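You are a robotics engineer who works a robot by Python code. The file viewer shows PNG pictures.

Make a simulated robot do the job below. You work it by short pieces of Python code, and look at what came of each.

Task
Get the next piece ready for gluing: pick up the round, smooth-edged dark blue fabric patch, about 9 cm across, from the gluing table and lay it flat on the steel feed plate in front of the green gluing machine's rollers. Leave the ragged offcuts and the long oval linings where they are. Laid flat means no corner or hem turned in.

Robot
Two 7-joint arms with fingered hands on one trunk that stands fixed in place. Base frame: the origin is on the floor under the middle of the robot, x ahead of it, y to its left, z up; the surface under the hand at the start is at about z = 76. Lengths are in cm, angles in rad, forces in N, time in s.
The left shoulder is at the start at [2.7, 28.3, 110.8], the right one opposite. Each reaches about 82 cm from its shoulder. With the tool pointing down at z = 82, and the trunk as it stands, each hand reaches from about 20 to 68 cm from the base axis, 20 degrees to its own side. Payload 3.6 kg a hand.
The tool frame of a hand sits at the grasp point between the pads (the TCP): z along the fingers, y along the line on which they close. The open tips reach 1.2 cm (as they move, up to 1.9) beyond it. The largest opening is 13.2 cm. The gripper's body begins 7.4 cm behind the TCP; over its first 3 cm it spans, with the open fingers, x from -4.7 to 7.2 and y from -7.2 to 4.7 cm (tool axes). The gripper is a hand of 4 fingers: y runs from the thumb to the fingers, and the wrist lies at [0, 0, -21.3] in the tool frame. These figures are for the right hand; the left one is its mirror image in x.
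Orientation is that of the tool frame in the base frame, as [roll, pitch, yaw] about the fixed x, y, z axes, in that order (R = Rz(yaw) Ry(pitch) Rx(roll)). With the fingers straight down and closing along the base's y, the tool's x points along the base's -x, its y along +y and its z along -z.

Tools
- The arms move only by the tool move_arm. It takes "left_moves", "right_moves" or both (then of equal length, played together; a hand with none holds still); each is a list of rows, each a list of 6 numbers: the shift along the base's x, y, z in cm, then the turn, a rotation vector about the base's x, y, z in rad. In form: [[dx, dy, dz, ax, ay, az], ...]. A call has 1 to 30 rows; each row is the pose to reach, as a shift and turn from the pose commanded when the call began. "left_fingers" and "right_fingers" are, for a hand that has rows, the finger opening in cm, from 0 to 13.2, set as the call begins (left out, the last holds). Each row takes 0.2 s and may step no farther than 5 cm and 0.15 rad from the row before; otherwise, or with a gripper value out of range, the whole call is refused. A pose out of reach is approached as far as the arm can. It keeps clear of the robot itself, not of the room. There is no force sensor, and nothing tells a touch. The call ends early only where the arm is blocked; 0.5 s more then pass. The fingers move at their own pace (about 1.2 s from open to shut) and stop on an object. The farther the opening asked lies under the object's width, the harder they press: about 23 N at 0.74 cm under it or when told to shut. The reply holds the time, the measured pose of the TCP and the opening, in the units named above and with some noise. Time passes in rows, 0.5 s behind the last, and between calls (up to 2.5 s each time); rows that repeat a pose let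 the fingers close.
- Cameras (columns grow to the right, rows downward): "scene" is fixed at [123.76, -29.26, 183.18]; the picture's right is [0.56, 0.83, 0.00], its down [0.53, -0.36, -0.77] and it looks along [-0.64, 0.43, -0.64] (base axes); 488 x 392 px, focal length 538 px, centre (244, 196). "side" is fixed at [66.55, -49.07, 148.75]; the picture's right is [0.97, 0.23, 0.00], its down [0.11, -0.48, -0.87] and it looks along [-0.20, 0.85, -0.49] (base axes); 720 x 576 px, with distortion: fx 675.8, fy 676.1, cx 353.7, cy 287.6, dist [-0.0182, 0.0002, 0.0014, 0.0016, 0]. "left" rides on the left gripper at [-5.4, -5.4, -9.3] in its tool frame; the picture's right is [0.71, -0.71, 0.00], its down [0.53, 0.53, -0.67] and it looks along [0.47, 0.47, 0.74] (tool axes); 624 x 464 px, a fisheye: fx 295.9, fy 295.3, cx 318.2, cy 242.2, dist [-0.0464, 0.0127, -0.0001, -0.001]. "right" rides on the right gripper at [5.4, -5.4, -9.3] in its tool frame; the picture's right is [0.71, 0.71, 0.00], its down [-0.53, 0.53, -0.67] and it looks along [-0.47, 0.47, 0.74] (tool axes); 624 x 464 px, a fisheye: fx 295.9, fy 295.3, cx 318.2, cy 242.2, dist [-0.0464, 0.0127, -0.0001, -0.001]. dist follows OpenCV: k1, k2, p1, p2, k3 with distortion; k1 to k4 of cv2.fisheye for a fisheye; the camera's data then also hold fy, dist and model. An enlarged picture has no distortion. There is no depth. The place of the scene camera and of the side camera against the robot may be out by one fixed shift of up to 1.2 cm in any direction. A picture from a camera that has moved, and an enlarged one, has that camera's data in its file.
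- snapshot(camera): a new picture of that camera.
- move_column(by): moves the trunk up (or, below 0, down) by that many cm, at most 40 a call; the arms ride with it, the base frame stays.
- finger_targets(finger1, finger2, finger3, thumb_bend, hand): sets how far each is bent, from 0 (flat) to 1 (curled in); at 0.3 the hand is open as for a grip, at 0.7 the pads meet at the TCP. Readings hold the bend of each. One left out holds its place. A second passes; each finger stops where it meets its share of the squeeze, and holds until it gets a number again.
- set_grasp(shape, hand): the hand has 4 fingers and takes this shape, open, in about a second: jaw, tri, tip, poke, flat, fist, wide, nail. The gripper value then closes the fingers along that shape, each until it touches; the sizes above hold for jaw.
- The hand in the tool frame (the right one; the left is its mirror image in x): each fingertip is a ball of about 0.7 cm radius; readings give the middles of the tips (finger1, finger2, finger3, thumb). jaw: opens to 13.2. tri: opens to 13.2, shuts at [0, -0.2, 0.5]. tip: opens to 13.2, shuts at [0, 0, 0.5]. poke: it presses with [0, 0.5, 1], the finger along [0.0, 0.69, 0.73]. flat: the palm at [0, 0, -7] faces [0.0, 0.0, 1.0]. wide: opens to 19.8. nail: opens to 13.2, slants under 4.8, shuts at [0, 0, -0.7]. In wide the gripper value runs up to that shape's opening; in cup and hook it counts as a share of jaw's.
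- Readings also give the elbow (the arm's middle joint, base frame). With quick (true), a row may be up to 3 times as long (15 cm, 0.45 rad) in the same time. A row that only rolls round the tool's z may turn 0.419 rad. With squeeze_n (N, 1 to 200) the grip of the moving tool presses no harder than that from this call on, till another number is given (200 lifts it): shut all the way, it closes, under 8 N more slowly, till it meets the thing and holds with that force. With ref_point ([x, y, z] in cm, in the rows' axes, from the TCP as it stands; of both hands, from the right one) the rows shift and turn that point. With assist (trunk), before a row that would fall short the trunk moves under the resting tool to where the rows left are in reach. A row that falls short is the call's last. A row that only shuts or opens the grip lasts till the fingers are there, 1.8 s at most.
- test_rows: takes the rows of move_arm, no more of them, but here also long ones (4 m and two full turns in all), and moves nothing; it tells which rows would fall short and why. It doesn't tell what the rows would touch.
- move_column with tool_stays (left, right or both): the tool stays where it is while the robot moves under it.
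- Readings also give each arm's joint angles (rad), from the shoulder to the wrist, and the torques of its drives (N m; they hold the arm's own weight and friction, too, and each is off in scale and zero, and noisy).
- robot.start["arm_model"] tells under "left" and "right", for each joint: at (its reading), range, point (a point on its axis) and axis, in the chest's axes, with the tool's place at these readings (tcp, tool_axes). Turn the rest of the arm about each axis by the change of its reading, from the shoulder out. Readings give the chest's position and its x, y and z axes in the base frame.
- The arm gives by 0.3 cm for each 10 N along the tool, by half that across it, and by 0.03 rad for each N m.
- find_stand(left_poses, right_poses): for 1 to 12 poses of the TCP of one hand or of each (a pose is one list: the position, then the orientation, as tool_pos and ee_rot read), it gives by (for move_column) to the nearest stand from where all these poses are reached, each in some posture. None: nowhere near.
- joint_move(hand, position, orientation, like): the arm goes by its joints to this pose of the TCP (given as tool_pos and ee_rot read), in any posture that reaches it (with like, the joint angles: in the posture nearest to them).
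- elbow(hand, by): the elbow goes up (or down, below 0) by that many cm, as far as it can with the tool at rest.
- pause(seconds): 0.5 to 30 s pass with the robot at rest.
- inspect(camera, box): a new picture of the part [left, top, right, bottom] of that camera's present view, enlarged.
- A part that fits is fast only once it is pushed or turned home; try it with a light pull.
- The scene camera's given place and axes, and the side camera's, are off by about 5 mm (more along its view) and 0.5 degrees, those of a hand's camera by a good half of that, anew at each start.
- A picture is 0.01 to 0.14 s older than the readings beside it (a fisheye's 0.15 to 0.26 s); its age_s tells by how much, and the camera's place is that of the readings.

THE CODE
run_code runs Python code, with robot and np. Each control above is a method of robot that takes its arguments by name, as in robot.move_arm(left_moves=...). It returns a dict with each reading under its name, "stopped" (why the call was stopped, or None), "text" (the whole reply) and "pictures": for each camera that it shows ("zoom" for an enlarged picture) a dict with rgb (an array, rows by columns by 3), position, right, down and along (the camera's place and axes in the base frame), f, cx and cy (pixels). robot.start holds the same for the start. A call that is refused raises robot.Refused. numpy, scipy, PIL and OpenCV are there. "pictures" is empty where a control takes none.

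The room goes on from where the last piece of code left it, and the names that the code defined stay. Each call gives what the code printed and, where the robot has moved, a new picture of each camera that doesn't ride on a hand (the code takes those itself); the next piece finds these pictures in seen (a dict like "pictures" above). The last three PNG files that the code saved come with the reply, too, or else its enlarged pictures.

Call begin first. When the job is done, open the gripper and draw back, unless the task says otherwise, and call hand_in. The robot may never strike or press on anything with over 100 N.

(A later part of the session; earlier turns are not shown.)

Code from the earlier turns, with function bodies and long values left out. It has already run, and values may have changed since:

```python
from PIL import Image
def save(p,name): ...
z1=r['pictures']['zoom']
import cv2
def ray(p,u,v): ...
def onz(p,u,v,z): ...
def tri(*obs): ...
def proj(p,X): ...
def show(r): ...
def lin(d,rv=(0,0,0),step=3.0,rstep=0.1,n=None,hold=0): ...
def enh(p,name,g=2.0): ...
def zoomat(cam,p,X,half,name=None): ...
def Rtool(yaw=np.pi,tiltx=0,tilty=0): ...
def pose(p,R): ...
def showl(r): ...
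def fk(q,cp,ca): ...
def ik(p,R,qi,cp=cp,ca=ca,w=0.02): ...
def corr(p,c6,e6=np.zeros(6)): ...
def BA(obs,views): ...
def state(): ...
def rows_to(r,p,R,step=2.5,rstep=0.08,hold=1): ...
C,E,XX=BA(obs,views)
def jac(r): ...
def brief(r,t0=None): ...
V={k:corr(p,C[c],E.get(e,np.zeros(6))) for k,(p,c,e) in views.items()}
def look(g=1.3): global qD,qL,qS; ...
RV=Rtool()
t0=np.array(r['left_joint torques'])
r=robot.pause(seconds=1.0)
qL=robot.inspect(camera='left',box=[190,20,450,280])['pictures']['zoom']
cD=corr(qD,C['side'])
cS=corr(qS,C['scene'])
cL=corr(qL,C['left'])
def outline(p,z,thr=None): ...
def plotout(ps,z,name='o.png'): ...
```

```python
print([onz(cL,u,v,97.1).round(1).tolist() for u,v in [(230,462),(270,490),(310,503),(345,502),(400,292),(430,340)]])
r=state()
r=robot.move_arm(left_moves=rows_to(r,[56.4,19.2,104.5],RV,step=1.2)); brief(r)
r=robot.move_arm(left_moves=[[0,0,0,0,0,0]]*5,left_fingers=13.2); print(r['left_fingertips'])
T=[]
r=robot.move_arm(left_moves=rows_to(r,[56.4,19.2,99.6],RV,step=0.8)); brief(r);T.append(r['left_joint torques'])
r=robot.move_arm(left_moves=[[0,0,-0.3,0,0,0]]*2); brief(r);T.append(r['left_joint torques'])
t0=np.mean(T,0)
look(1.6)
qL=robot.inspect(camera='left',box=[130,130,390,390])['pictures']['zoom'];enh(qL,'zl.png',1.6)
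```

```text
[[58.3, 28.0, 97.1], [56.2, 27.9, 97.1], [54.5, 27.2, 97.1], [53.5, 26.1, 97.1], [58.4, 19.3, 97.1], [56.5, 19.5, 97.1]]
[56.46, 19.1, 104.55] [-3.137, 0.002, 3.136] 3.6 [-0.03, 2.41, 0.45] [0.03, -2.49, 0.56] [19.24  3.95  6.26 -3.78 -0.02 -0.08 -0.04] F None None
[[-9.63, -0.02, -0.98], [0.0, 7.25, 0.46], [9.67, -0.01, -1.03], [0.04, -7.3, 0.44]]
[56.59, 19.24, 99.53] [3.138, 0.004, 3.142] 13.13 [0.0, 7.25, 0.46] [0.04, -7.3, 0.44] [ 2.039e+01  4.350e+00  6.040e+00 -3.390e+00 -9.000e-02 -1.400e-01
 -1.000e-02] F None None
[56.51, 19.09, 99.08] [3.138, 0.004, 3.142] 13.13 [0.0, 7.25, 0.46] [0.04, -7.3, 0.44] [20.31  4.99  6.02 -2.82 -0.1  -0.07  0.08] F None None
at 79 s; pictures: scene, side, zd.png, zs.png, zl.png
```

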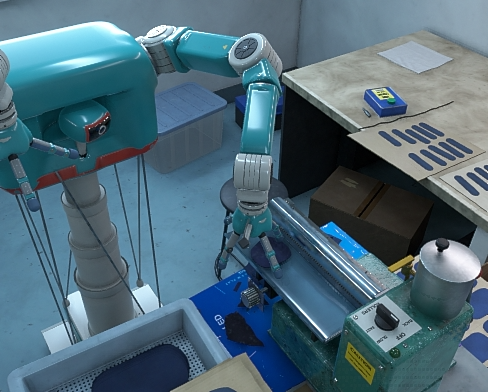

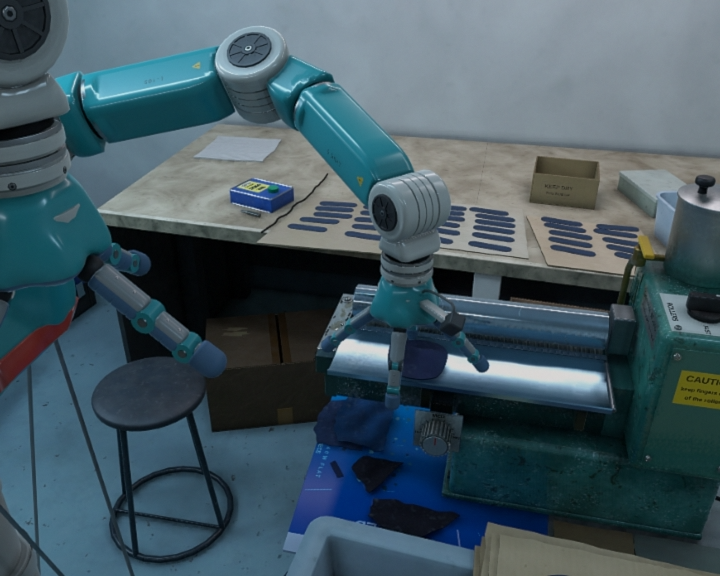

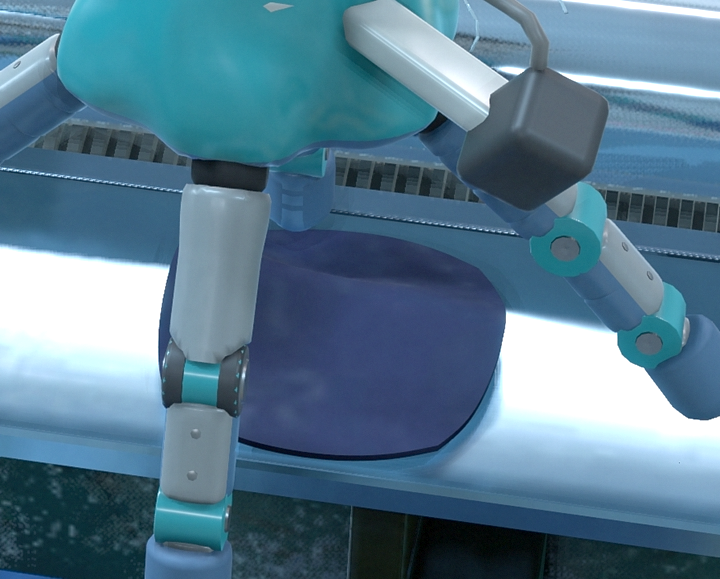

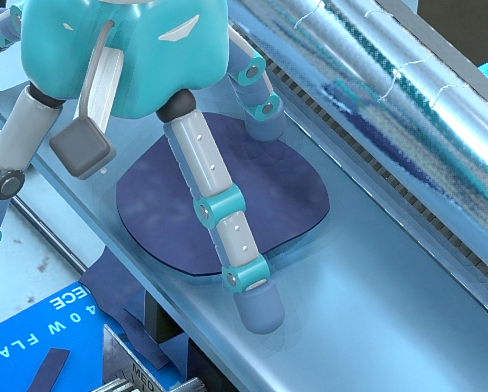

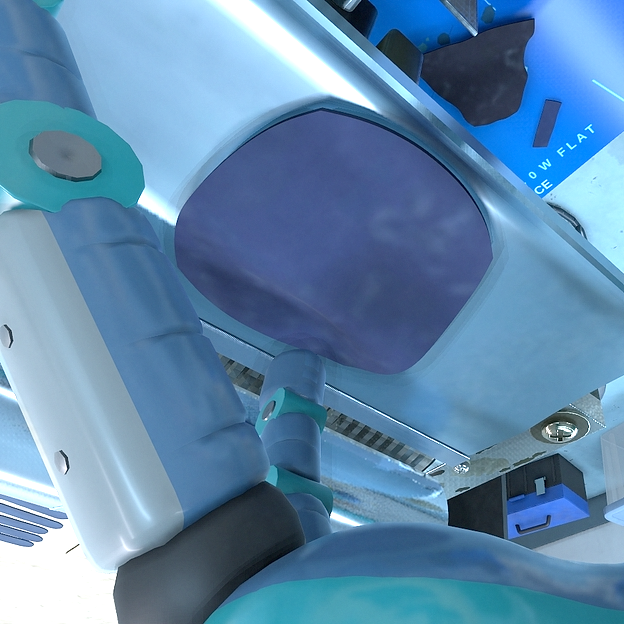

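```python
for i in range(7):
    r=robot.move_arm(left_moves=[[0,0,-0.17,0,0,0]]*2); F=brief(r,t0)
    if F[2]>2.5: break
look(1.6)
```

```text
[56.43, 19.21, 99.16] [3.138, 0.004, 3.142] 13.13 [0.0, 7.25, 0.46] [0.04, -7.3, 0.44] [ 2.059e+01  4.860e+00  6.190e+00 -3.030e+00 -2.000e-02 -1.000e-02
  3.000e-02] F [ 0.7 -0.2 -0.9] None
[56.41, 19.08, 98.86] [3.138, 0.004, 3.142] 13.13 [0.0, 7.25, 0.46] [0.04, -7.3, 0.44] [ 1.976e+01  4.080e+00  6.250e+00 -3.460e+00  1.000e-02 -3.000e-02
  0.000e+00] F [-1.1  0.9  1.6] None
[56.51, 19.2, 98.54] [3.138, 0.004, 3.142] 13.13 [0.0, 7.25, 0.46] [0.04, -7.3, 0.44] [19.73  4.17  5.86 -3.37 -0.08 -0.15  0.02] F [-1.2  0.5  1.8] None
[56.52, 19.14, 98.46] [3.138, 0.004, 3.142] 13.13 [0.0, 7.25, 0.46] [0.04, -7.3, 0.44] [ 2.003e+01  4.080e+00  6.140e+00 -3.090e+00 -4.000e-02 -1.100e-01
  1.000e-02] F [-0.4  0.8  1. ] None
[56.46, 19.05, 98.44] [3.138, 0.004, 3.142] 13.13 [0.0, 7.25, 0.46] [0.04, -7.3, 0.44] [ 2.007e+01  4.210e+00  6.000e+00 -3.070e+00 -1.000e-02 -8.000e-02
  0.000e+00] F [-0.2  0.5  0.8] None
[56.47, 19.1, 98.2] [3.138, 0.004, 3.142] 13.14 [0.0, 7.25, 0.46] [0.04, -7.3, 0.44] [19.78  3.78  5.47 -3.22 -0.13 -0.12  0.06] F [-1.   0.7  2.2] None
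[56.54, 19.13, 98.06] [3.133, 0.003, 3.141] 13.17 [0.05, 7.43, 0.54] [0.04, -7.3, 0.44] [ 1.779e+01  3.470e+00  5.820e+00 -2.820e+00  2.900e-01 -8.000e-02
 -1.000e-02] F [-0.7  1.3  5. ] None
at 83 s; pictures: scene, side, zl.png, zd.png, zs.png
```

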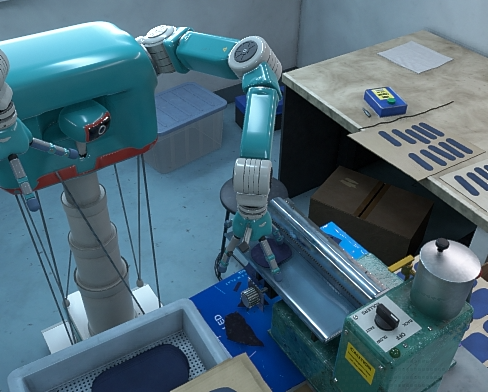

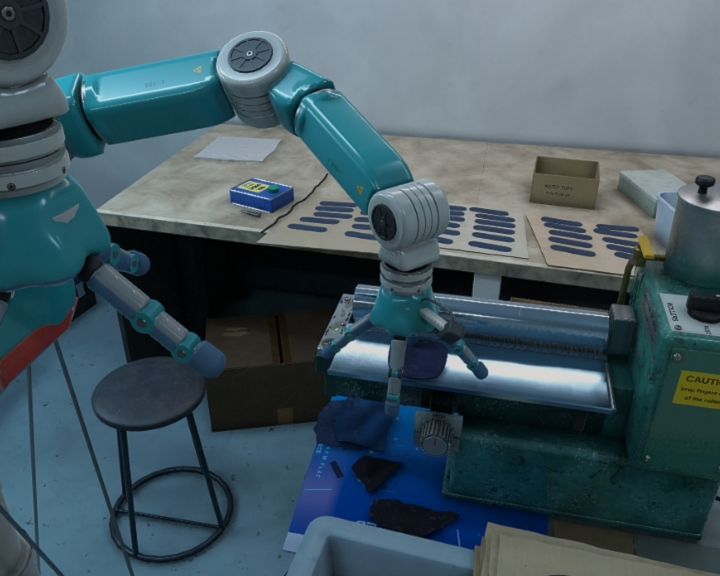

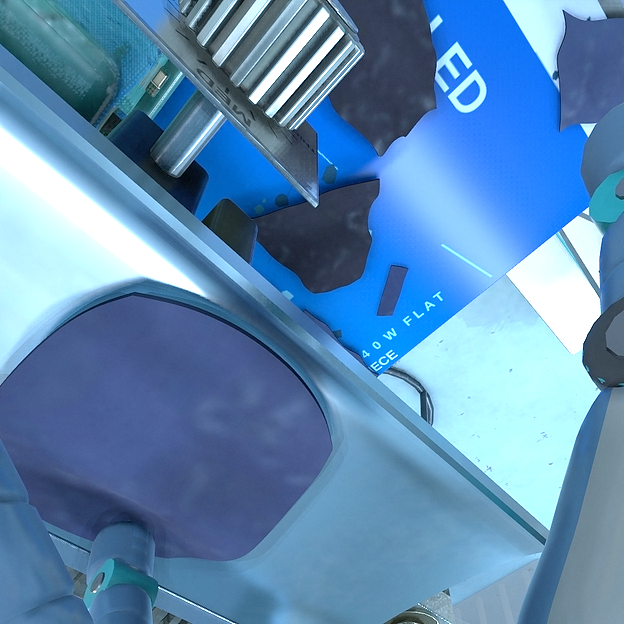

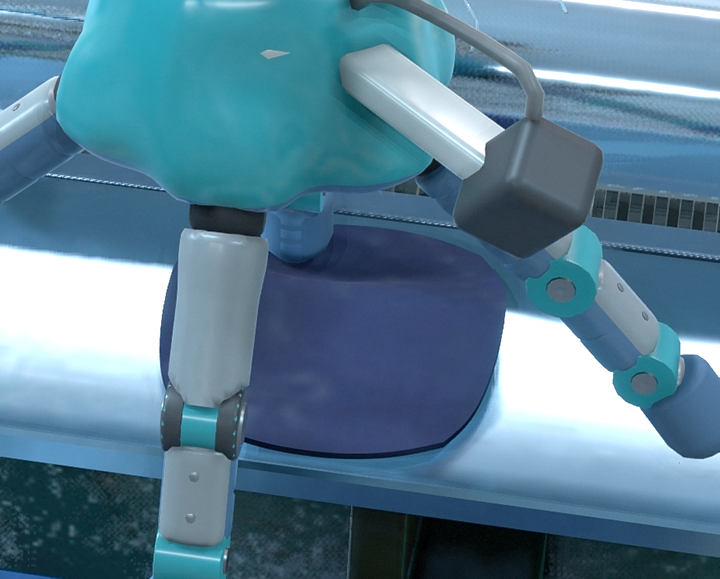

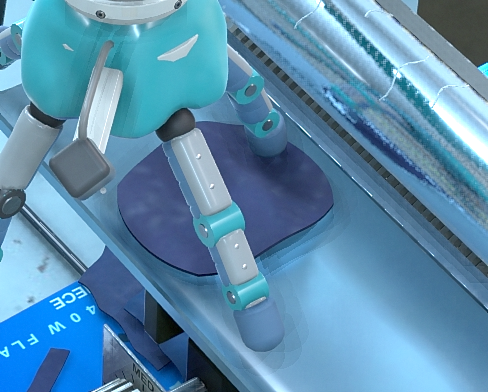

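```python
r=robot.move_arm(left_moves=lin([0,0.45,0.03],n=4,hold=2)); brief(r,t0)
enh(robot.inspect(camera='scene',box=[235,215,315,290])['pictures']['zoom'],'zs0.png',1.6)
r=robot.move_arm(left_moves=[[0,0,0.4,0,0,0],[0,0,1,0,0,0],[0,-0.3,2.5,0,0,0],[0,-0.6,4.5,0,0,0],[0,-0.6,7,0,0,0],[0.5,0,9,0,0,0],[1,1,10,0,0,0],[1,1,10,0,0,0]]); brief(r,t0)
look(1.6)
```

```text
[56.4, 19.49, 98.24] [3.132, -0.002, 3.141] 13.13 [0.03, 7.23, 0.47] [0.04, -7.3, 0.44] [17.78  3.62  4.6  -2.5   0.14 -0.1   0.02] F [0.  0.1 5.2] None
[57.43, 20.57, 108.03] [-3.141, 0.001, 3.141] 13.1 [0.03, 7.23, 0.47] [0.04, -7.3, 0.44] [ 1.938e+01  3.420e+00  6.180e+00 -3.720e+00  1.000e-02 -2.000e-02
 -4.000e-02] F [-2.2  1.6  2.5] None
at 87 s; pictures: scene, side, zl.png, zd.png, zs.png
```

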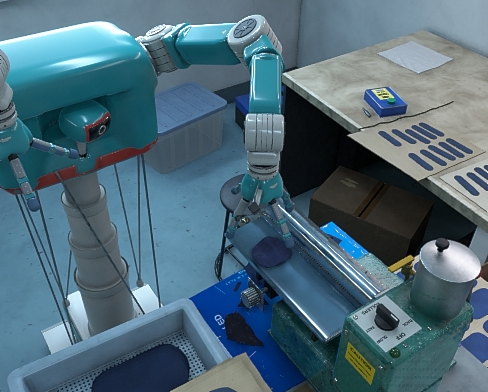

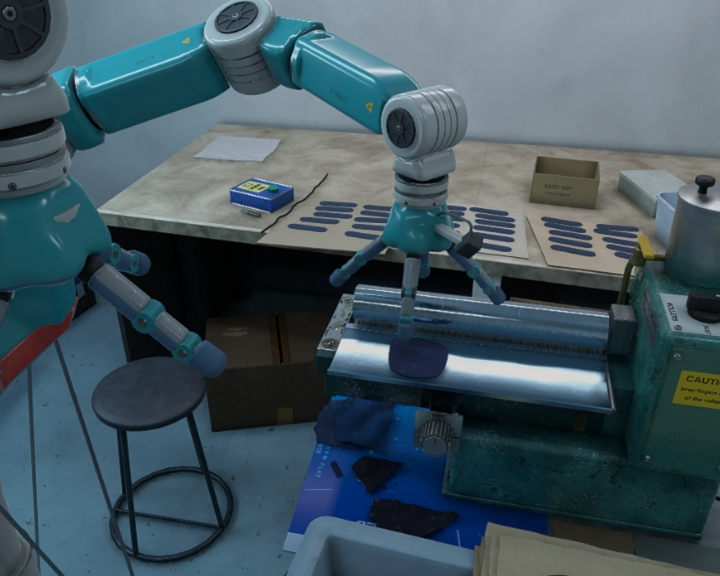

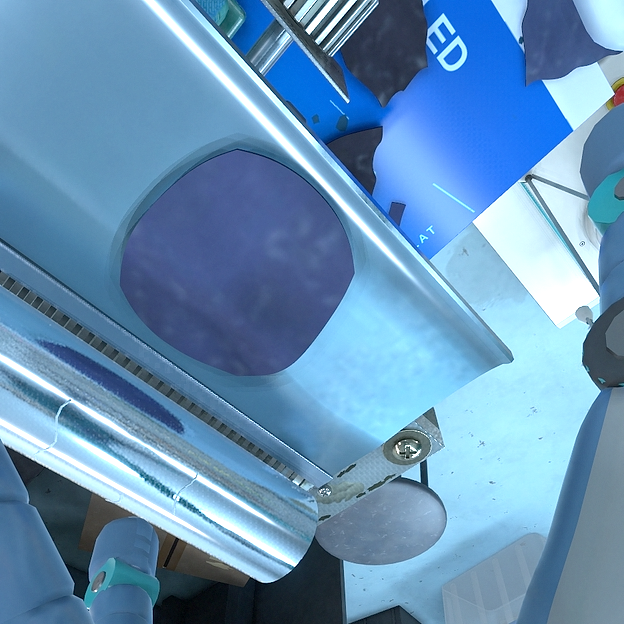

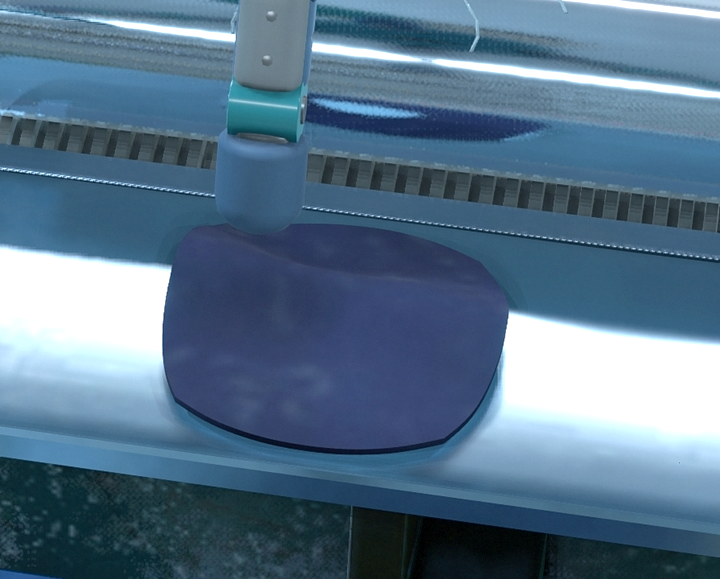

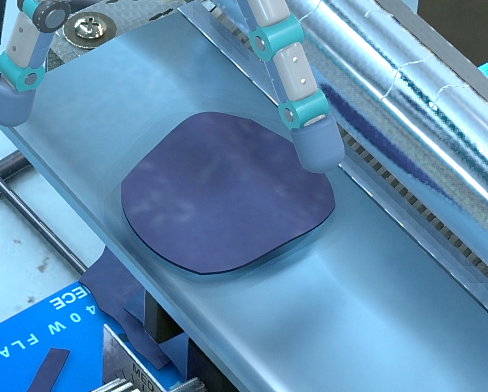

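```python
r=robot.move_arm(left_moves=lin([0,1.5,5],hold=2)); brief(r)
def contour(p,seed):
    a=np.asarray(p['rgb']).astype(np.uint8)
    a=cv2.GaussianBlur(a,(3,3),0).astype(float)
    s=(a[...,0]+3)/(a[...,1]+3);b=(a[...,2]+3)/(a[...,1]+3)
    u,v=map(int,seed)
    m=((b>0.5*(np.median(b[v-25:v+25,u-25:u+25])+1.3))&(a[...,1]<2.0*np.median(a[v-25:v+25,u-25:u+25,1]))).astype(np.uint8)
    m=cv2.morphologyEx(m,cv2.MORPH_OPEN,np.ones((7,7),np.uint8));m=cv2.morphologyEx(m,cv2.MORPH_CLOSE,np.ones((7,7),np.uint8))
    cs,_=cv2.findContours(m,cv2.RETR_EXTERNAL,cv2.CHAIN_APPROX_NONE)
    c=[c for c in cs if cv2.pointPolygonTest(c,(u,v),False)>0][0]
    return c[:,0].astype(float)
def survey(ctr=(57.8,23.8,97.2)):
    global sv,cs
    pl=robot.snapshot(camera='left')['pictures']['left']
    a=corr(zoomat('left',pl,ctr,65),C['left'])
    b=corr(robot.inspect(camera='side',box=[360,310,485,410])['pictures']['zoom'],C['side'])
    c=corr(robot.inspect(camera='scene',box=[235,222,315,287])['pictures']['zoom'],C['scene'])
    sv=[a,b,c];cs=[contour(p,proj(p,ctr)[0]) for p in sv]
    for p,cc,n in zip(sv,cs,['a.png','b.png','c.png']):
        im=(np.clip(np.asarray(p['rgb'])/255*1.9,0,1)**0.8*255).astype(np.uint8)
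        for u,v in cc[::12]: cv2.circle(im,(int(u),int(v)),1,(255,0,0),-1)
        Image.fromarray(im).save(n)
    from scipy.spatial import cKDTree
    tr=[cKDTree(c) for c in cs];zs=np.arange(96.6,99.2,0.04);out=[]
    for u,v in cs[0][::max(1,len(cs[0])//30)]:
        X=np.array([onz(a,u,v,z) for z in zs])
        e=sum((tr[i].query(proj(sv[i],X))[0]/sv[i]['f']*np.linalg.norm(X[0]-sv[i]['position']))**2 for i in(1,2))
        k=e.argmin();out.append(np.r_[X[k],np.sqrt(e[k])])
    out=np.array(out);print(out.round(2));print('area',cv2.contourArea(out[:,:2].astype(np.float32)))
    return out
o1=survey()
```

```text
[57.44, 22.01, 113.22] [-3.141, -0.001, 3.141] 13.1 [0.03, 7.23, 0.47] [0.04, -7.3, 0.44] [19.19  3.43  5.84 -3.99 -0.05 -0.02 -0.03] F None None
[[6.057e+01 2.067e+01 9.676e+01 2.000e-02]
 [6.091e+01 2.139e+01 9.668e+01 4.000e-02]
 [6.118e+01 2.221e+01 9.672e+01 7.000e-02]
 [6.136e+01 2.309e+01 9.696e+01 1.200e-01]
 [6.145e+01 2.398e+01 9.712e+01 1.100e-01]
 [6.141e+01 2.482e+01 9.716e+01 1.400e-01]
 [6.131e+01 2.575e+01 9.712e+01 2.100e-01]
 [6.103e+01 2.656e+01 9.712e+01 2.400e-01]
 [6.065e+01 2.729e+01 9.716e+01 1.900e-01]
 [5.999e+01 2.786e+01 9.708e+01 7.000e-02]
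 [5.911e+01 2.821e+01 9.704e+01 1.000e-02]
 [5.819e+01 2.846e+01 9.700e+01 2.000e-02]
 [5.708e+01 2.846e+01 9.696e+01 3.000e-02]
 [5.607e+01 2.824e+01 9.700e+01 3.000e-02]
 [5.516e+01 2.789e+01 9.704e+01 4.000e-02]
 [5.456e+01 2.735e+01 9.716e+01 2.100e-01]
 [5.431e+01 2.704e+01 9.744e+01 4.000e-02]
 [5.390e+01 2.615e+01 9.776e+01 2.000e-02]
 [5.379e+01 2.502e+01 9.820e+01 1.500e-01]
 [5.377e+01 2.390e+01 9.804e+01 2.500e-01]
 [5.386e+01 2.293e+01 9.772e+01 2.300e-01]
 [5.408e+01 2.201e+01 9.756e+01 2.400e-01]
 [5.429e+01 2.121e+01 9.724e+01 1.900e-01]
 [5.471e+01 2.055e+01 9.712e+01 1.300e-01]
 [5.536e+01 2.014e+01 9.704e+01 9.000e-02]
 [5.610e+01 1.983e+01 9.700e+01 4.000e-02]
 [5.692e+01 1.964e+01 9.700e+01 4.000e-02]
 [5.784e+01 1.961e+01 9.692e+01 1.000e-02]
 [5.879e+01 1.972e+01 9.692e+01 3.000e-02]
 [5.957e+01 1.999e+01 9.688e+01 1.000e-02]
 [6.024e+01 2.037e+01 9.684e+01 2.000e-02]]
area 57.06467049014827
at 88 s; pictures: scene, side, a.png, b.png, c.png
```

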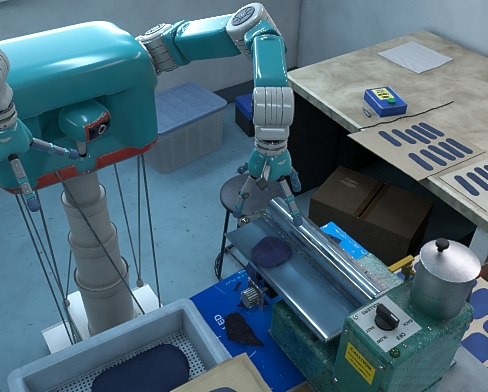

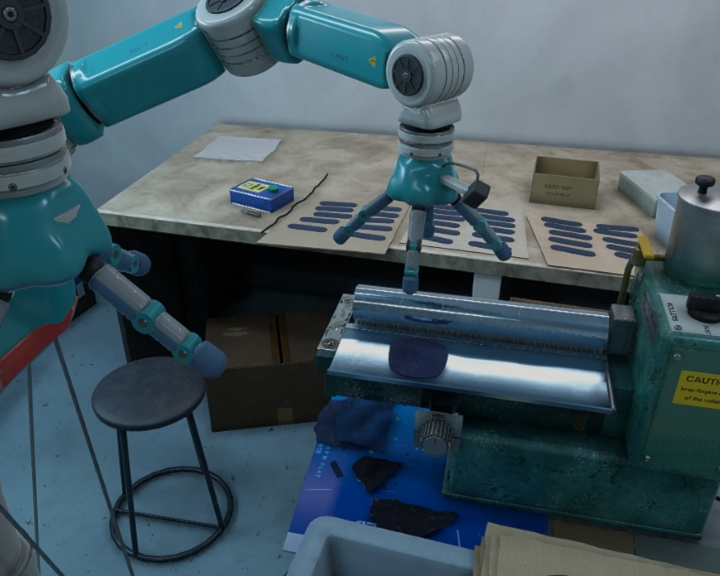

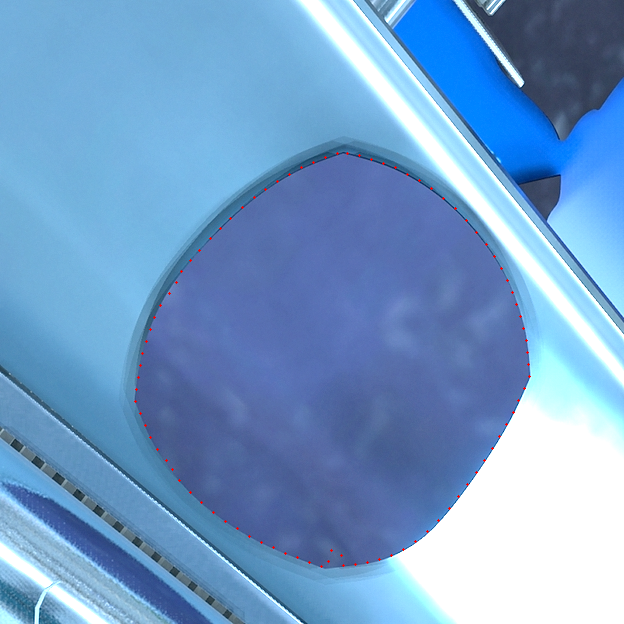

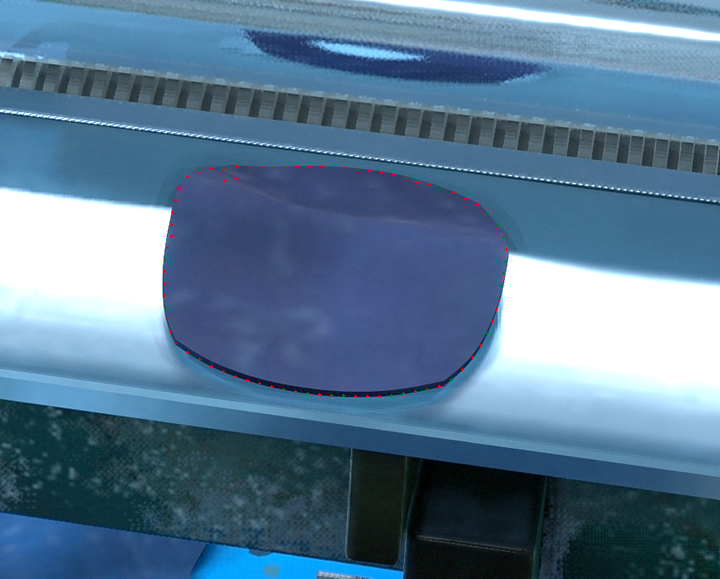

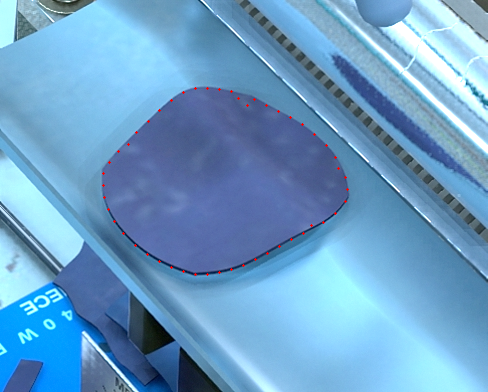

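```python
np.set_printoptions(suppress=True)
def press(x,y,zlow=98.05,hold=1.5,pic=None):
    r=state()
    r=robot.move_arm(left_moves=rows_to(r,[x,y-7.25,max(100.6,min(103,r['left_tool_pos'][2]))],RV,step=1.5,hold=1))
    r=robot.move_arm(left_moves=rows_to(r,[x,y-7.25,99.7],RV,step=0.6,hold=1)); t0=np.array(r['left_joint torques']); brief(r)
    d=zlow-r['left_tool_pos'][2]
    r=robot.move_arm(left_moves=lin([0,0,d],step=0.2,hold=1)); brief(r,t0)
    r=robot.pause(seconds=hold); brief(r,t0)
    if pic: enh(robot.inspect(camera='left',box=[150,130,390,370])['pictures']['zoom'],pic,1.6)
    r=robot.move_arm(left_moves=lin([0,0,2.6],step=0.45,hold=0))
    return r
r=press(54.9,24.7,pic='p1.png')
r=robot.move_arm(left_moves=rows_to(r,[55.5,18,106],RV,step=2))
r=robot.move_arm(left_moves=rows_to(r,[57.44,22,113.2],RV,step=2,hold=2))
o2=survey()
Image.open('p1.png').save('p1b.png')
```

```text
[55.07, 17.81, 99.69] [3.14, -0.001, 3.141] 13.1 [0.03, 7.23, 0.47] [0.04, -7.3, 0.44] [20.13  4.12  6.26 -3.34 -0.07 -0.17 -0.03] F None None
[55.1, 17.6, 98.24] [3.139, 0.001, -3.141] 13.1 [0.01, 7.36, 0.49] [0.04, -7.3, 0.44] [18.55  3.74  5.   -3.24 -0.1  -0.03  0.05] F [-0.3 -0.7  3.3] None
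[55.11, 17.64, 98.26] [3.133, 0.001, -3.14] 13.14 [0.01, 7.36, 0.49] [0.04, -7.3, 0.44] [18.07  4.25  5.66 -2.28  0.15 -0.33 -0.01] F [ 1.5 -0.7  2.8] None
[[60.87 20.48 97.    0.02]
 [61.18 21.2  96.88  0.03]
 [61.42 22.   96.88  0.04]
 [61.57 22.88 97.08  0.07]
 [61.64 23.78 97.32  0.06]
 [61.57 24.66 97.32  0.13]
 [61.45 25.56 97.24  0.18]
 [61.18 26.39 97.16  0.27]
 [60.8  27.15 97.08  0.28]
 [60.2  27.69 97.12  0.2 ]
 [59.37 28.03 97.16  0.13]
 [58.48 28.21 97.24  0.11]
 [57.45 28.2  97.24  0.08]
 [56.44 28.06 97.2   0.05]
 [55.53 27.74 97.2   0.03]
 [54.64 27.4  97.04  0.12]
 [54.31 26.44 97.64  0.02]
 [53.95 25.55 97.76  0.06]
 [53.85 24.45 97.92  0.2 ]
 [53.87 23.42 97.64  0.3 ]
 [54.04 22.46 97.48  0.26]
 [54.24 21.6  97.24  0.25]
 [54.56 20.79 97.2   0.25]
 [55.05 20.16 97.24  0.25]
 [55.71 19.78 97.2   0.23]
 [56.44 19.5  97.2   0.17]
 [57.25 19.34 97.2   0.12]
 [58.16 19.34 97.16  0.09]
 [59.04 19.47 97.16  0.07]
 [59.78 19.76 97.08  0.05]
 [60.43 20.11 97.08  0.03]]
area 58.03397666444653
at 100 s; pictures: scene, side, b.png, c.png, p1b.png
```

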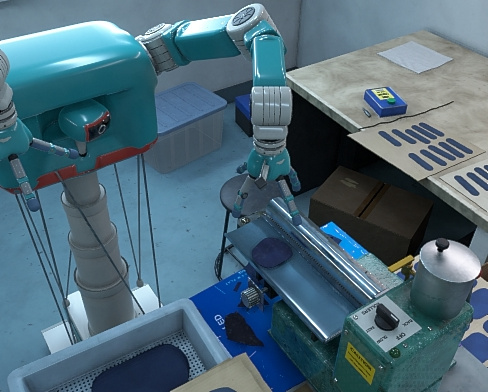

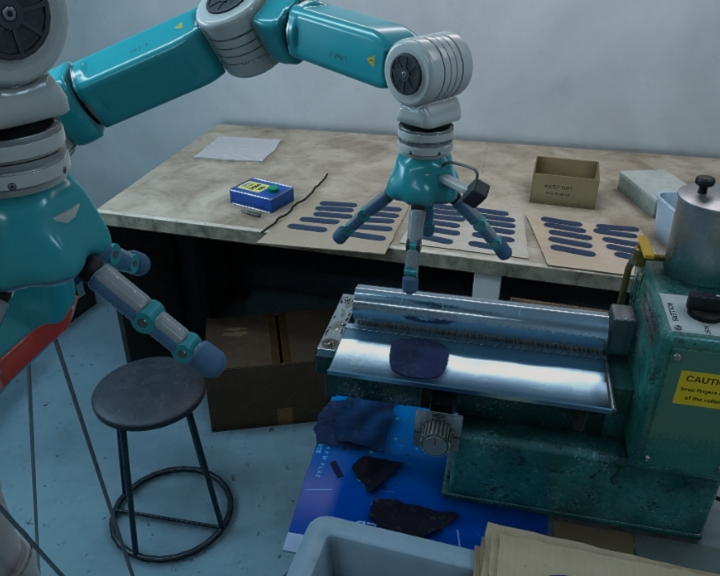

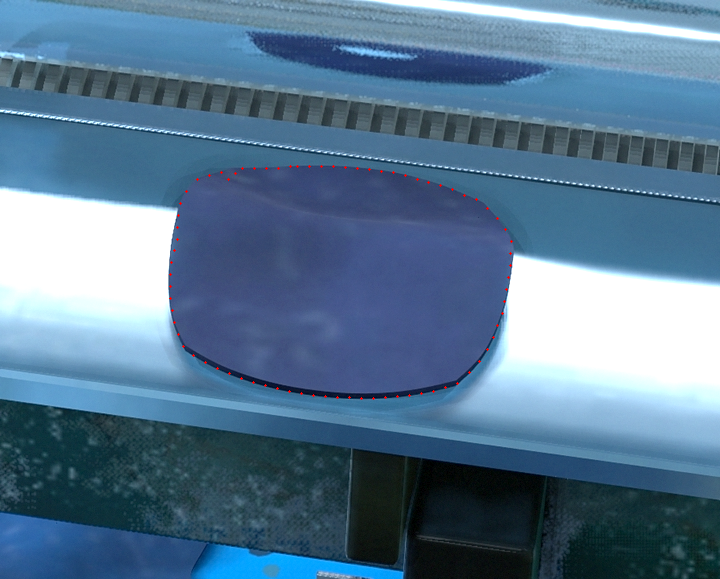

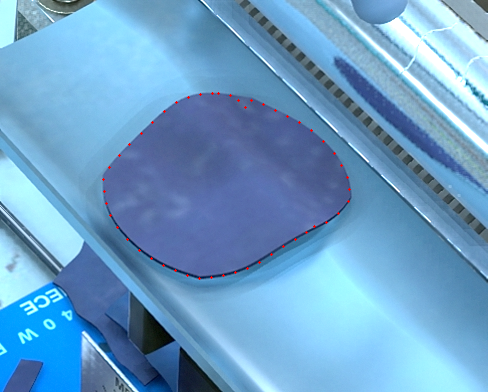

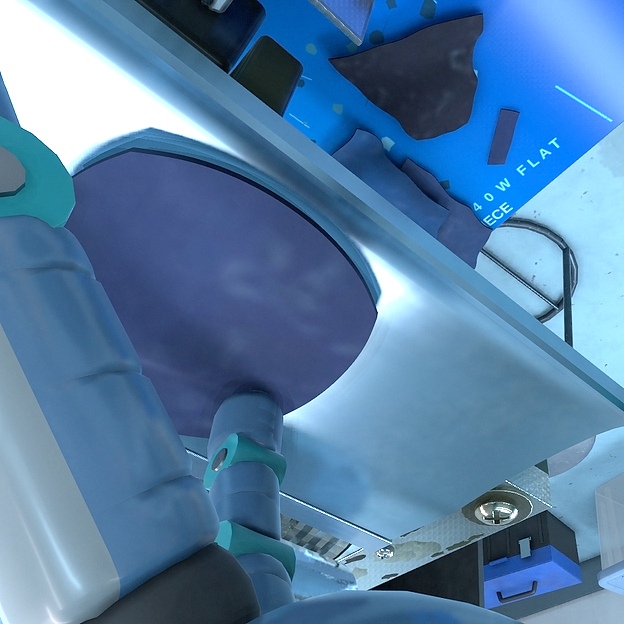

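```python
r=robot.set_grasp(shape='jaw',hand='left')
r=robot.move_arm(left_moves=[[0,0,0,0,0,0]]*6,left_fingers=4.6); print(r['left_bend'],r['left_fingertips'])
r=robot.finger_targets(finger2=0.7,hand='left'); r=robot.pause(seconds=0.5); print(r['left_bend'],r['left_fingertips'])
r=robot.move_arm(left_moves=rows_to(r,[57.7,24.3,101],RV,step=1.5,hold=2)); brief(r);print(r['left_fingertips'])
look(1.6)
```

```text
[0.56, 0.56, 0.56, 0.57] [[-2.83, 0.0, 0.58], [0.0, 2.92, 0.48], [2.9, -0.05, 0.44], [0.05, -2.94, 0.49]]
[0.56, 0.7, 0.56, 0.57] [[-2.83, 0.0, 0.58], [-0.05, 0.62, 0.46], [2.9, -0.05, 0.44], [0.05, -2.94, 0.49]]
[57.63, 24.15, 100.97] [-3.137, 0.002, -3.139] 2.65 [-0.05, 0.62, 0.46] [0.05, -2.94, 0.49] [19.63  4.7   6.09 -3.23 -0.04 -0.08 -0.04] F None None
[[-2.83, 0.0, 0.58], [-0.05, 0.62, 0.46], [2.9, -0.05, 0.44], [0.05, -2.94, 0.49]]
at 108 s; pictures: scene, side, zl.png, zd.png, zs.png
```

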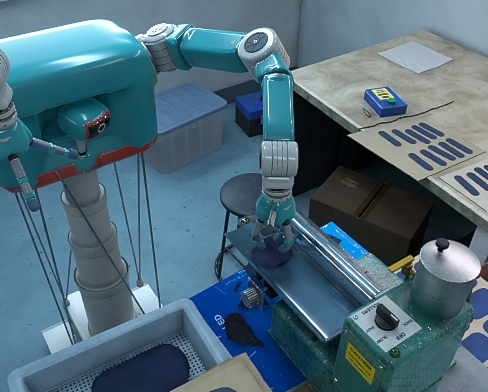

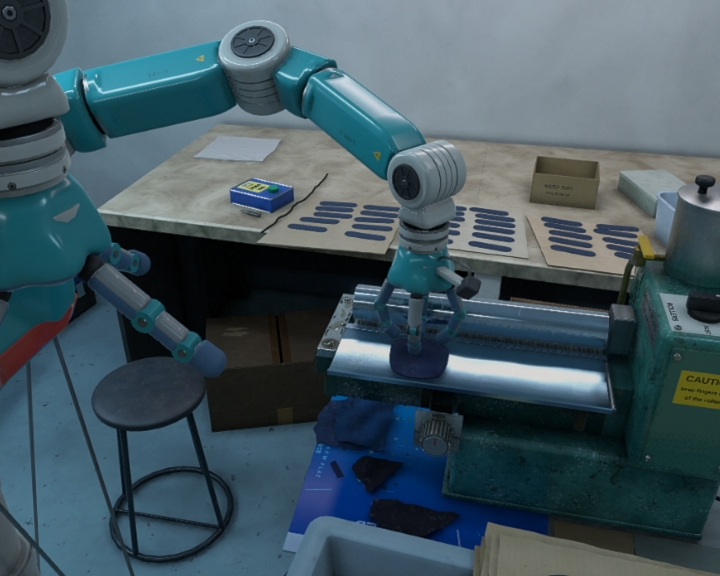

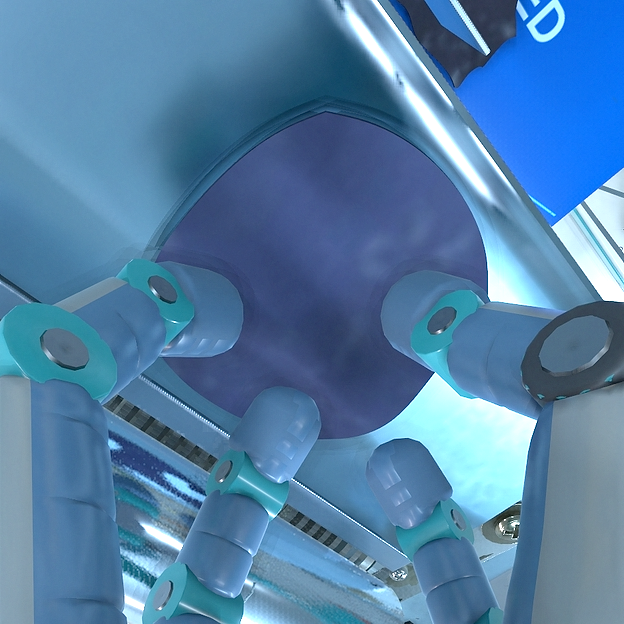

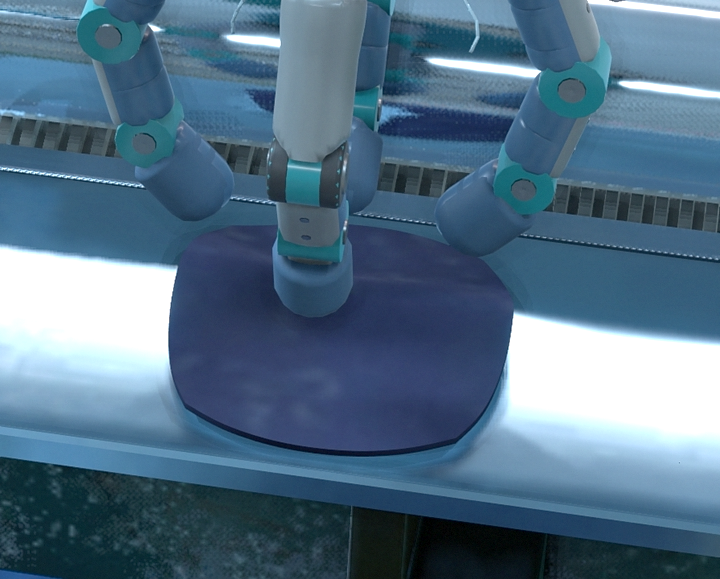

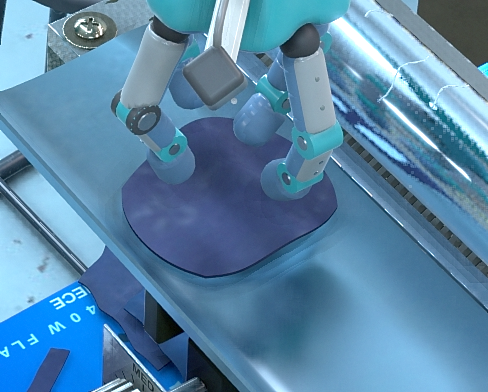

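```python
r=robot.move_arm(left_moves=rows_to(r,[57.7,24.3,99.5],RV,step=0.5,hold=1)); brief(r); t0=np.array(r['left_joint torques'])
r=robot.move_arm(left_moves=lin([0,0,-0.9],step=0.2,hold=1)); brief(r,t0)
for i in range(5):
    r=robot.move_arm(left_moves=[[0,0,-0.15,0,0,0]]*2); F=brief(r,t0)
    if F[2]>6: break
r=robot.pause(seconds=4); brief(r,t0)
enh(robot.inspect(camera='side',box=[360,300,485,400])['pictures']['zoom'],'p1.png',1.6)
r=robot.move_arm(left_moves=lin([0,0,2.6],step=0.4))
r=robot.move_arm(left_moves=rows_to(r,[57.44,22,113.2],RV,step=2,hold=2))
r=robot.move_arm(left_moves=[[0,0,0,0,0,0]]*6,left_fingers=13.2)
o3=survey()
Image.open('p1.png').save('p1b.png')
```

```text
[57.81, 24.23, 99.56] [-3.137, 0.002, -3.141] 2.65 [-0.05, 0.62, 0.46] [0.05, -2.94, 0.49] [19.96  3.93  6.03 -2.93 -0.05 -0.09  0.04] F None None
[57.75, 24.41, 98.74] [-3.137, 0.002, -3.139] 2.65 [-0.05, 0.62, 0.46] [0.05, -2.94, 0.49] [19.99  4.    6.1  -2.68 -0.06 -0.14  0.06] F [ 0.5  0.  -0.3] None
[57.6, 24.29, 98.64] [-3.137, 0.002, -3.139] 2.65 [-0.05, 0.62, 0.46] [0.05, -2.94, 0.49] [20.52  4.76  6.07 -2.84 -0.03 -0.03  0.03] F [ 1.2 -1.  -1.9] None
[57.72, 24.43, 98.45] [-3.136, 0.002, -3.139] 2.65 [-0.05, 0.62, 0.46] [0.05, -2.94, 0.49] [19.31  4.07  5.66 -2.93 -0.12 -0.06 -0.01] F [-0.1 -0.5  1. ] None
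[57.72, 24.45, 98.42] [-3.136, 0.003, -3.139] 2.66 [0.01, 0.56, 0.49] [0.05, -2.94, 0.49] [17.59  3.75  5.16 -2.72 -0.16 -0.14 -0.04] F [-0.7 -0.6  4.3] None
[57.73, 24.44, 98.4] [-3.136, 0.003, -3.139] 2.65 [0.01, 0.56, 0.49] [0.05, -2.94, 0.49] [16.34  3.21  4.68 -2.58 -0.13 -0.11 -0.03] F [-1.  -0.4  6.8] None
[57.73, 24.44, 98.4] [-3.136, 0.003, -3.139] 2.65 [0.01, 0.56, 0.49] [0.05, -2.94, 0.49] [16.83  3.53  4.53 -2.26 -0.19 -0.21  0.  ] F [-0.2 -0.7  5.7] None
[[60.84 20.7  96.84  0.02]
 [61.15 21.44 96.76  0.03]
 [61.41 22.23 96.84  0.05]
 [61.57 23.16 97.    0.06]
 [61.64 24.09 97.16  0.03]
 [61.58 24.89 97.4   0.04]
 [61.44 25.92 96.96  0.09]
 [61.17 26.68 97.04  0.14]
 [60.8  27.46 96.96  0.12]
 [60.22 28.   97.04  0.01]
 [59.38 28.39 97.    0.02]
 [58.41 28.62 97.    0.04]
 [57.35 28.65 97.    0.05]
 [56.34 28.49 96.96  0.04]
 [55.46 28.13 96.96  0.05]
 [54.58 27.76 96.76  0.04]
 [54.21 26.83 97.24  0.02]
 [53.93 25.83 97.52  0.04]
 [53.89 24.65 97.84  0.12]
 [53.84 23.67 97.36  0.16]
 [54.06 22.63 97.4   0.14]
 [54.27 21.76 97.2   0.09]
 [54.56 20.97 97.08  0.08]
 [55.04 20.4  97.    0.06]
 [55.7  20.01 96.96  0.03]
 [56.45 19.76 96.92  0.03]
 [57.28 19.6  96.92  0.01]
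 [58.22 19.6  96.92  0.02]
 [59.11 19.76 96.92  0.03]
 [59.86 20.04 96.88  0.02]
 [60.48 20.42 96.84  0.02]]
area 59.21508505973179
at 122 s; pictures: scene, side, b.png, c.png, p1b.png
```

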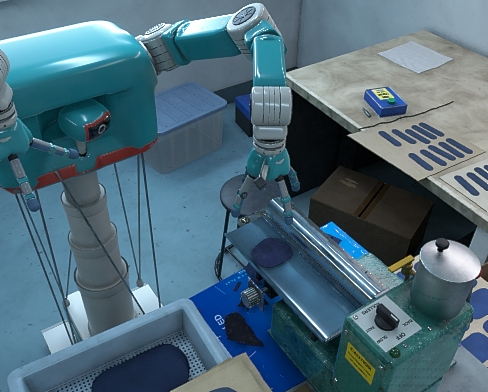

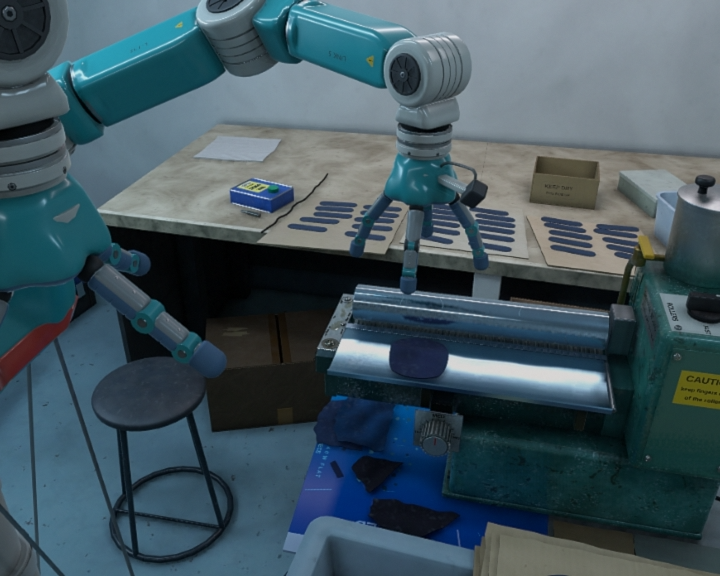

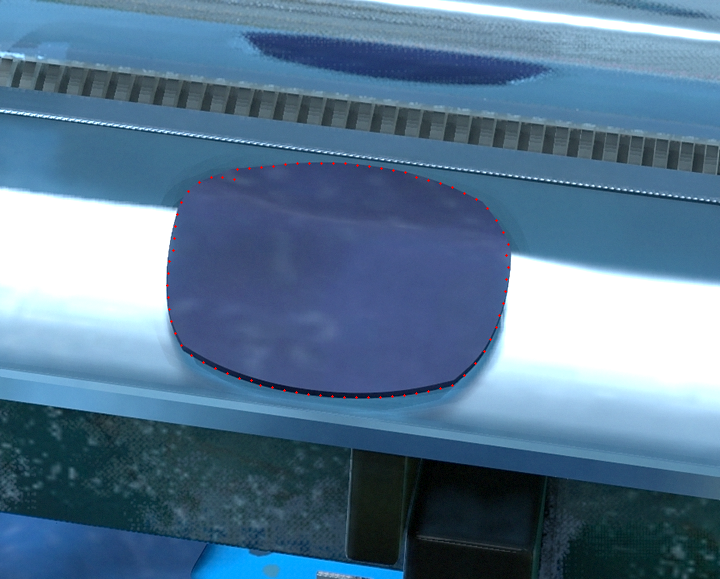

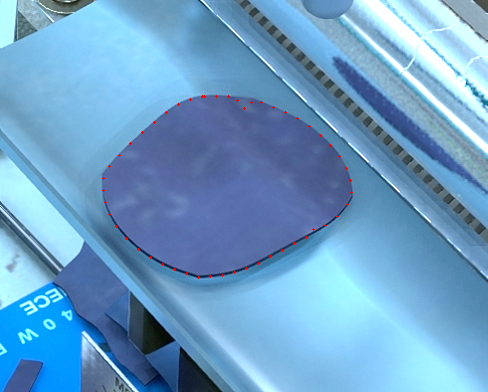

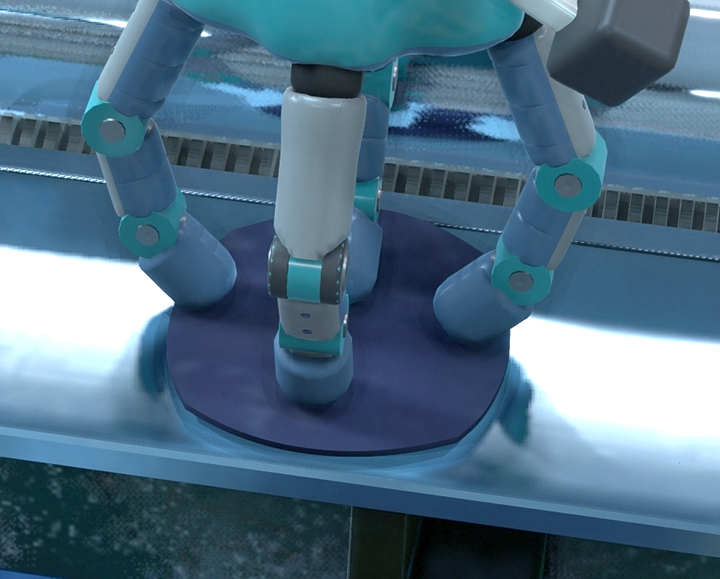

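```python
r=state()
r=robot.move_arm(left_moves=rows_to(r,[46,20,120],RV,step=2.5,hold=1)); showl(r)
r=robot.pause(seconds=3)
a=robot.inspect(camera='side',box=[270,380,480,560])['pictures']['zoom']
Image.fromarray(np.hstack([z1['rgb'],a['rgb']]).astype(np.uint8)).save('cmp.png')
save(robot.inspect(camera='scene',box=[210,180,410,360])['pictures']['zoom'],'zs.png')
pl=robot.snapshot(camera='left')['pictures']['left']; z=zoomat('left',pl,[52,16,86],75); enh(z,'zl.png',1.5)
print(proj(corr(z,C['left']),[XX['offc'],XX['offc2']]))
```

```text
t 124.7
stopped None
left_tool_pos [46.12, 19.99, 120.07]
left_ee_rot [3.138, 0.002, 3.138]
left_opening 13.13
left_bend [0.3, 0.3, 0.3, 0.3]
left_fingertips [[-7.26, 0.0, 0.51], [0.02, 7.31, 0.53], [7.29, -0.03, 0.55], [0.02, -7.34, 0.57]]
left_joint angles [2.159, 1.011, -1.803, 1.606, -0.946, 1.48, -0.691]
left_joint torques [16.11, 1.36, 6.8, -3.82, -0.02, -0.08, 0.03]
left_elbow [25.79, 40.52, 142.37]
chest position [0.35, -0.09, 121.21]
[[458.88680916 199.07051668]
 [441.81904696  63.78877695]]
at 128 s; pictures: scene, side, cmp.png, zs.png, zl.png
```

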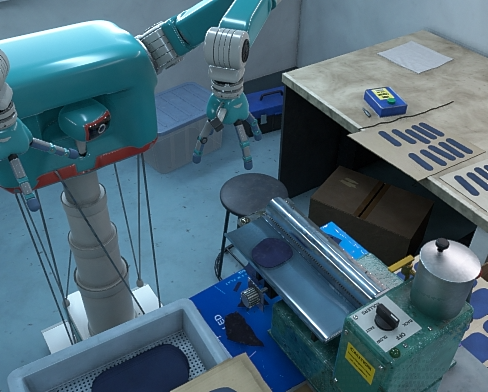

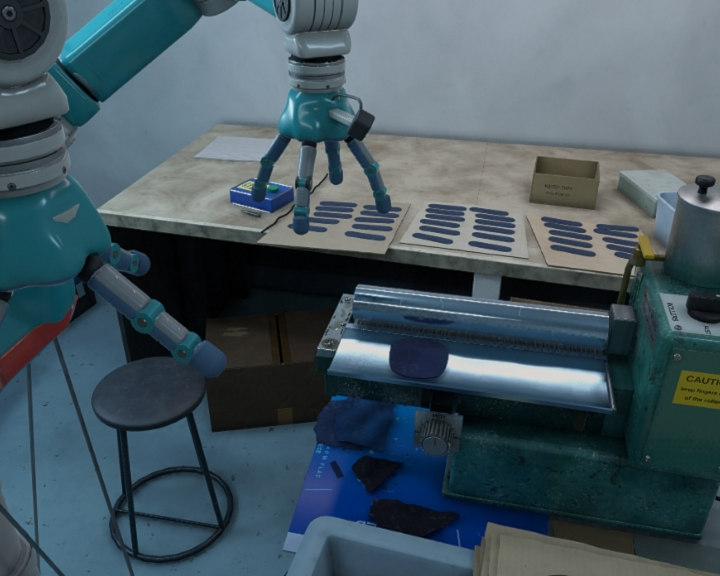

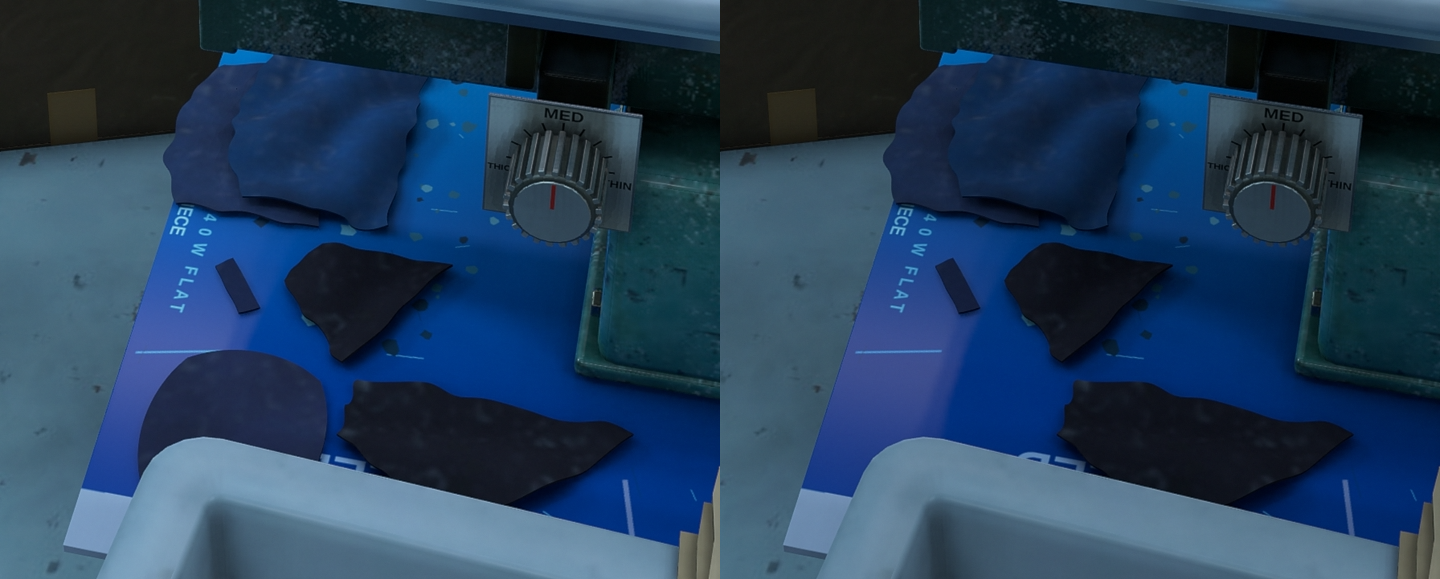

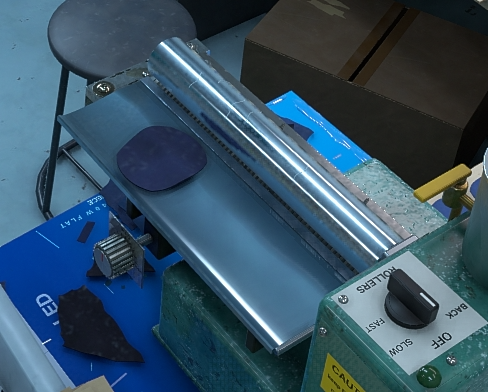

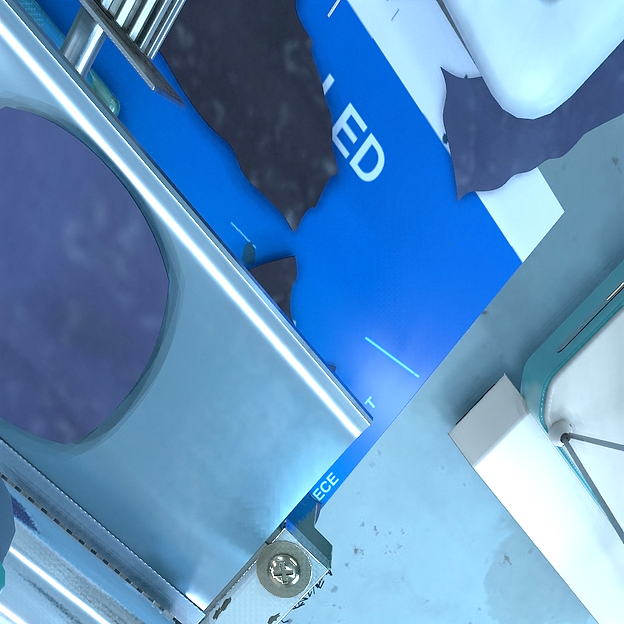

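Request:
hand_in()

```text
Handed in.
```

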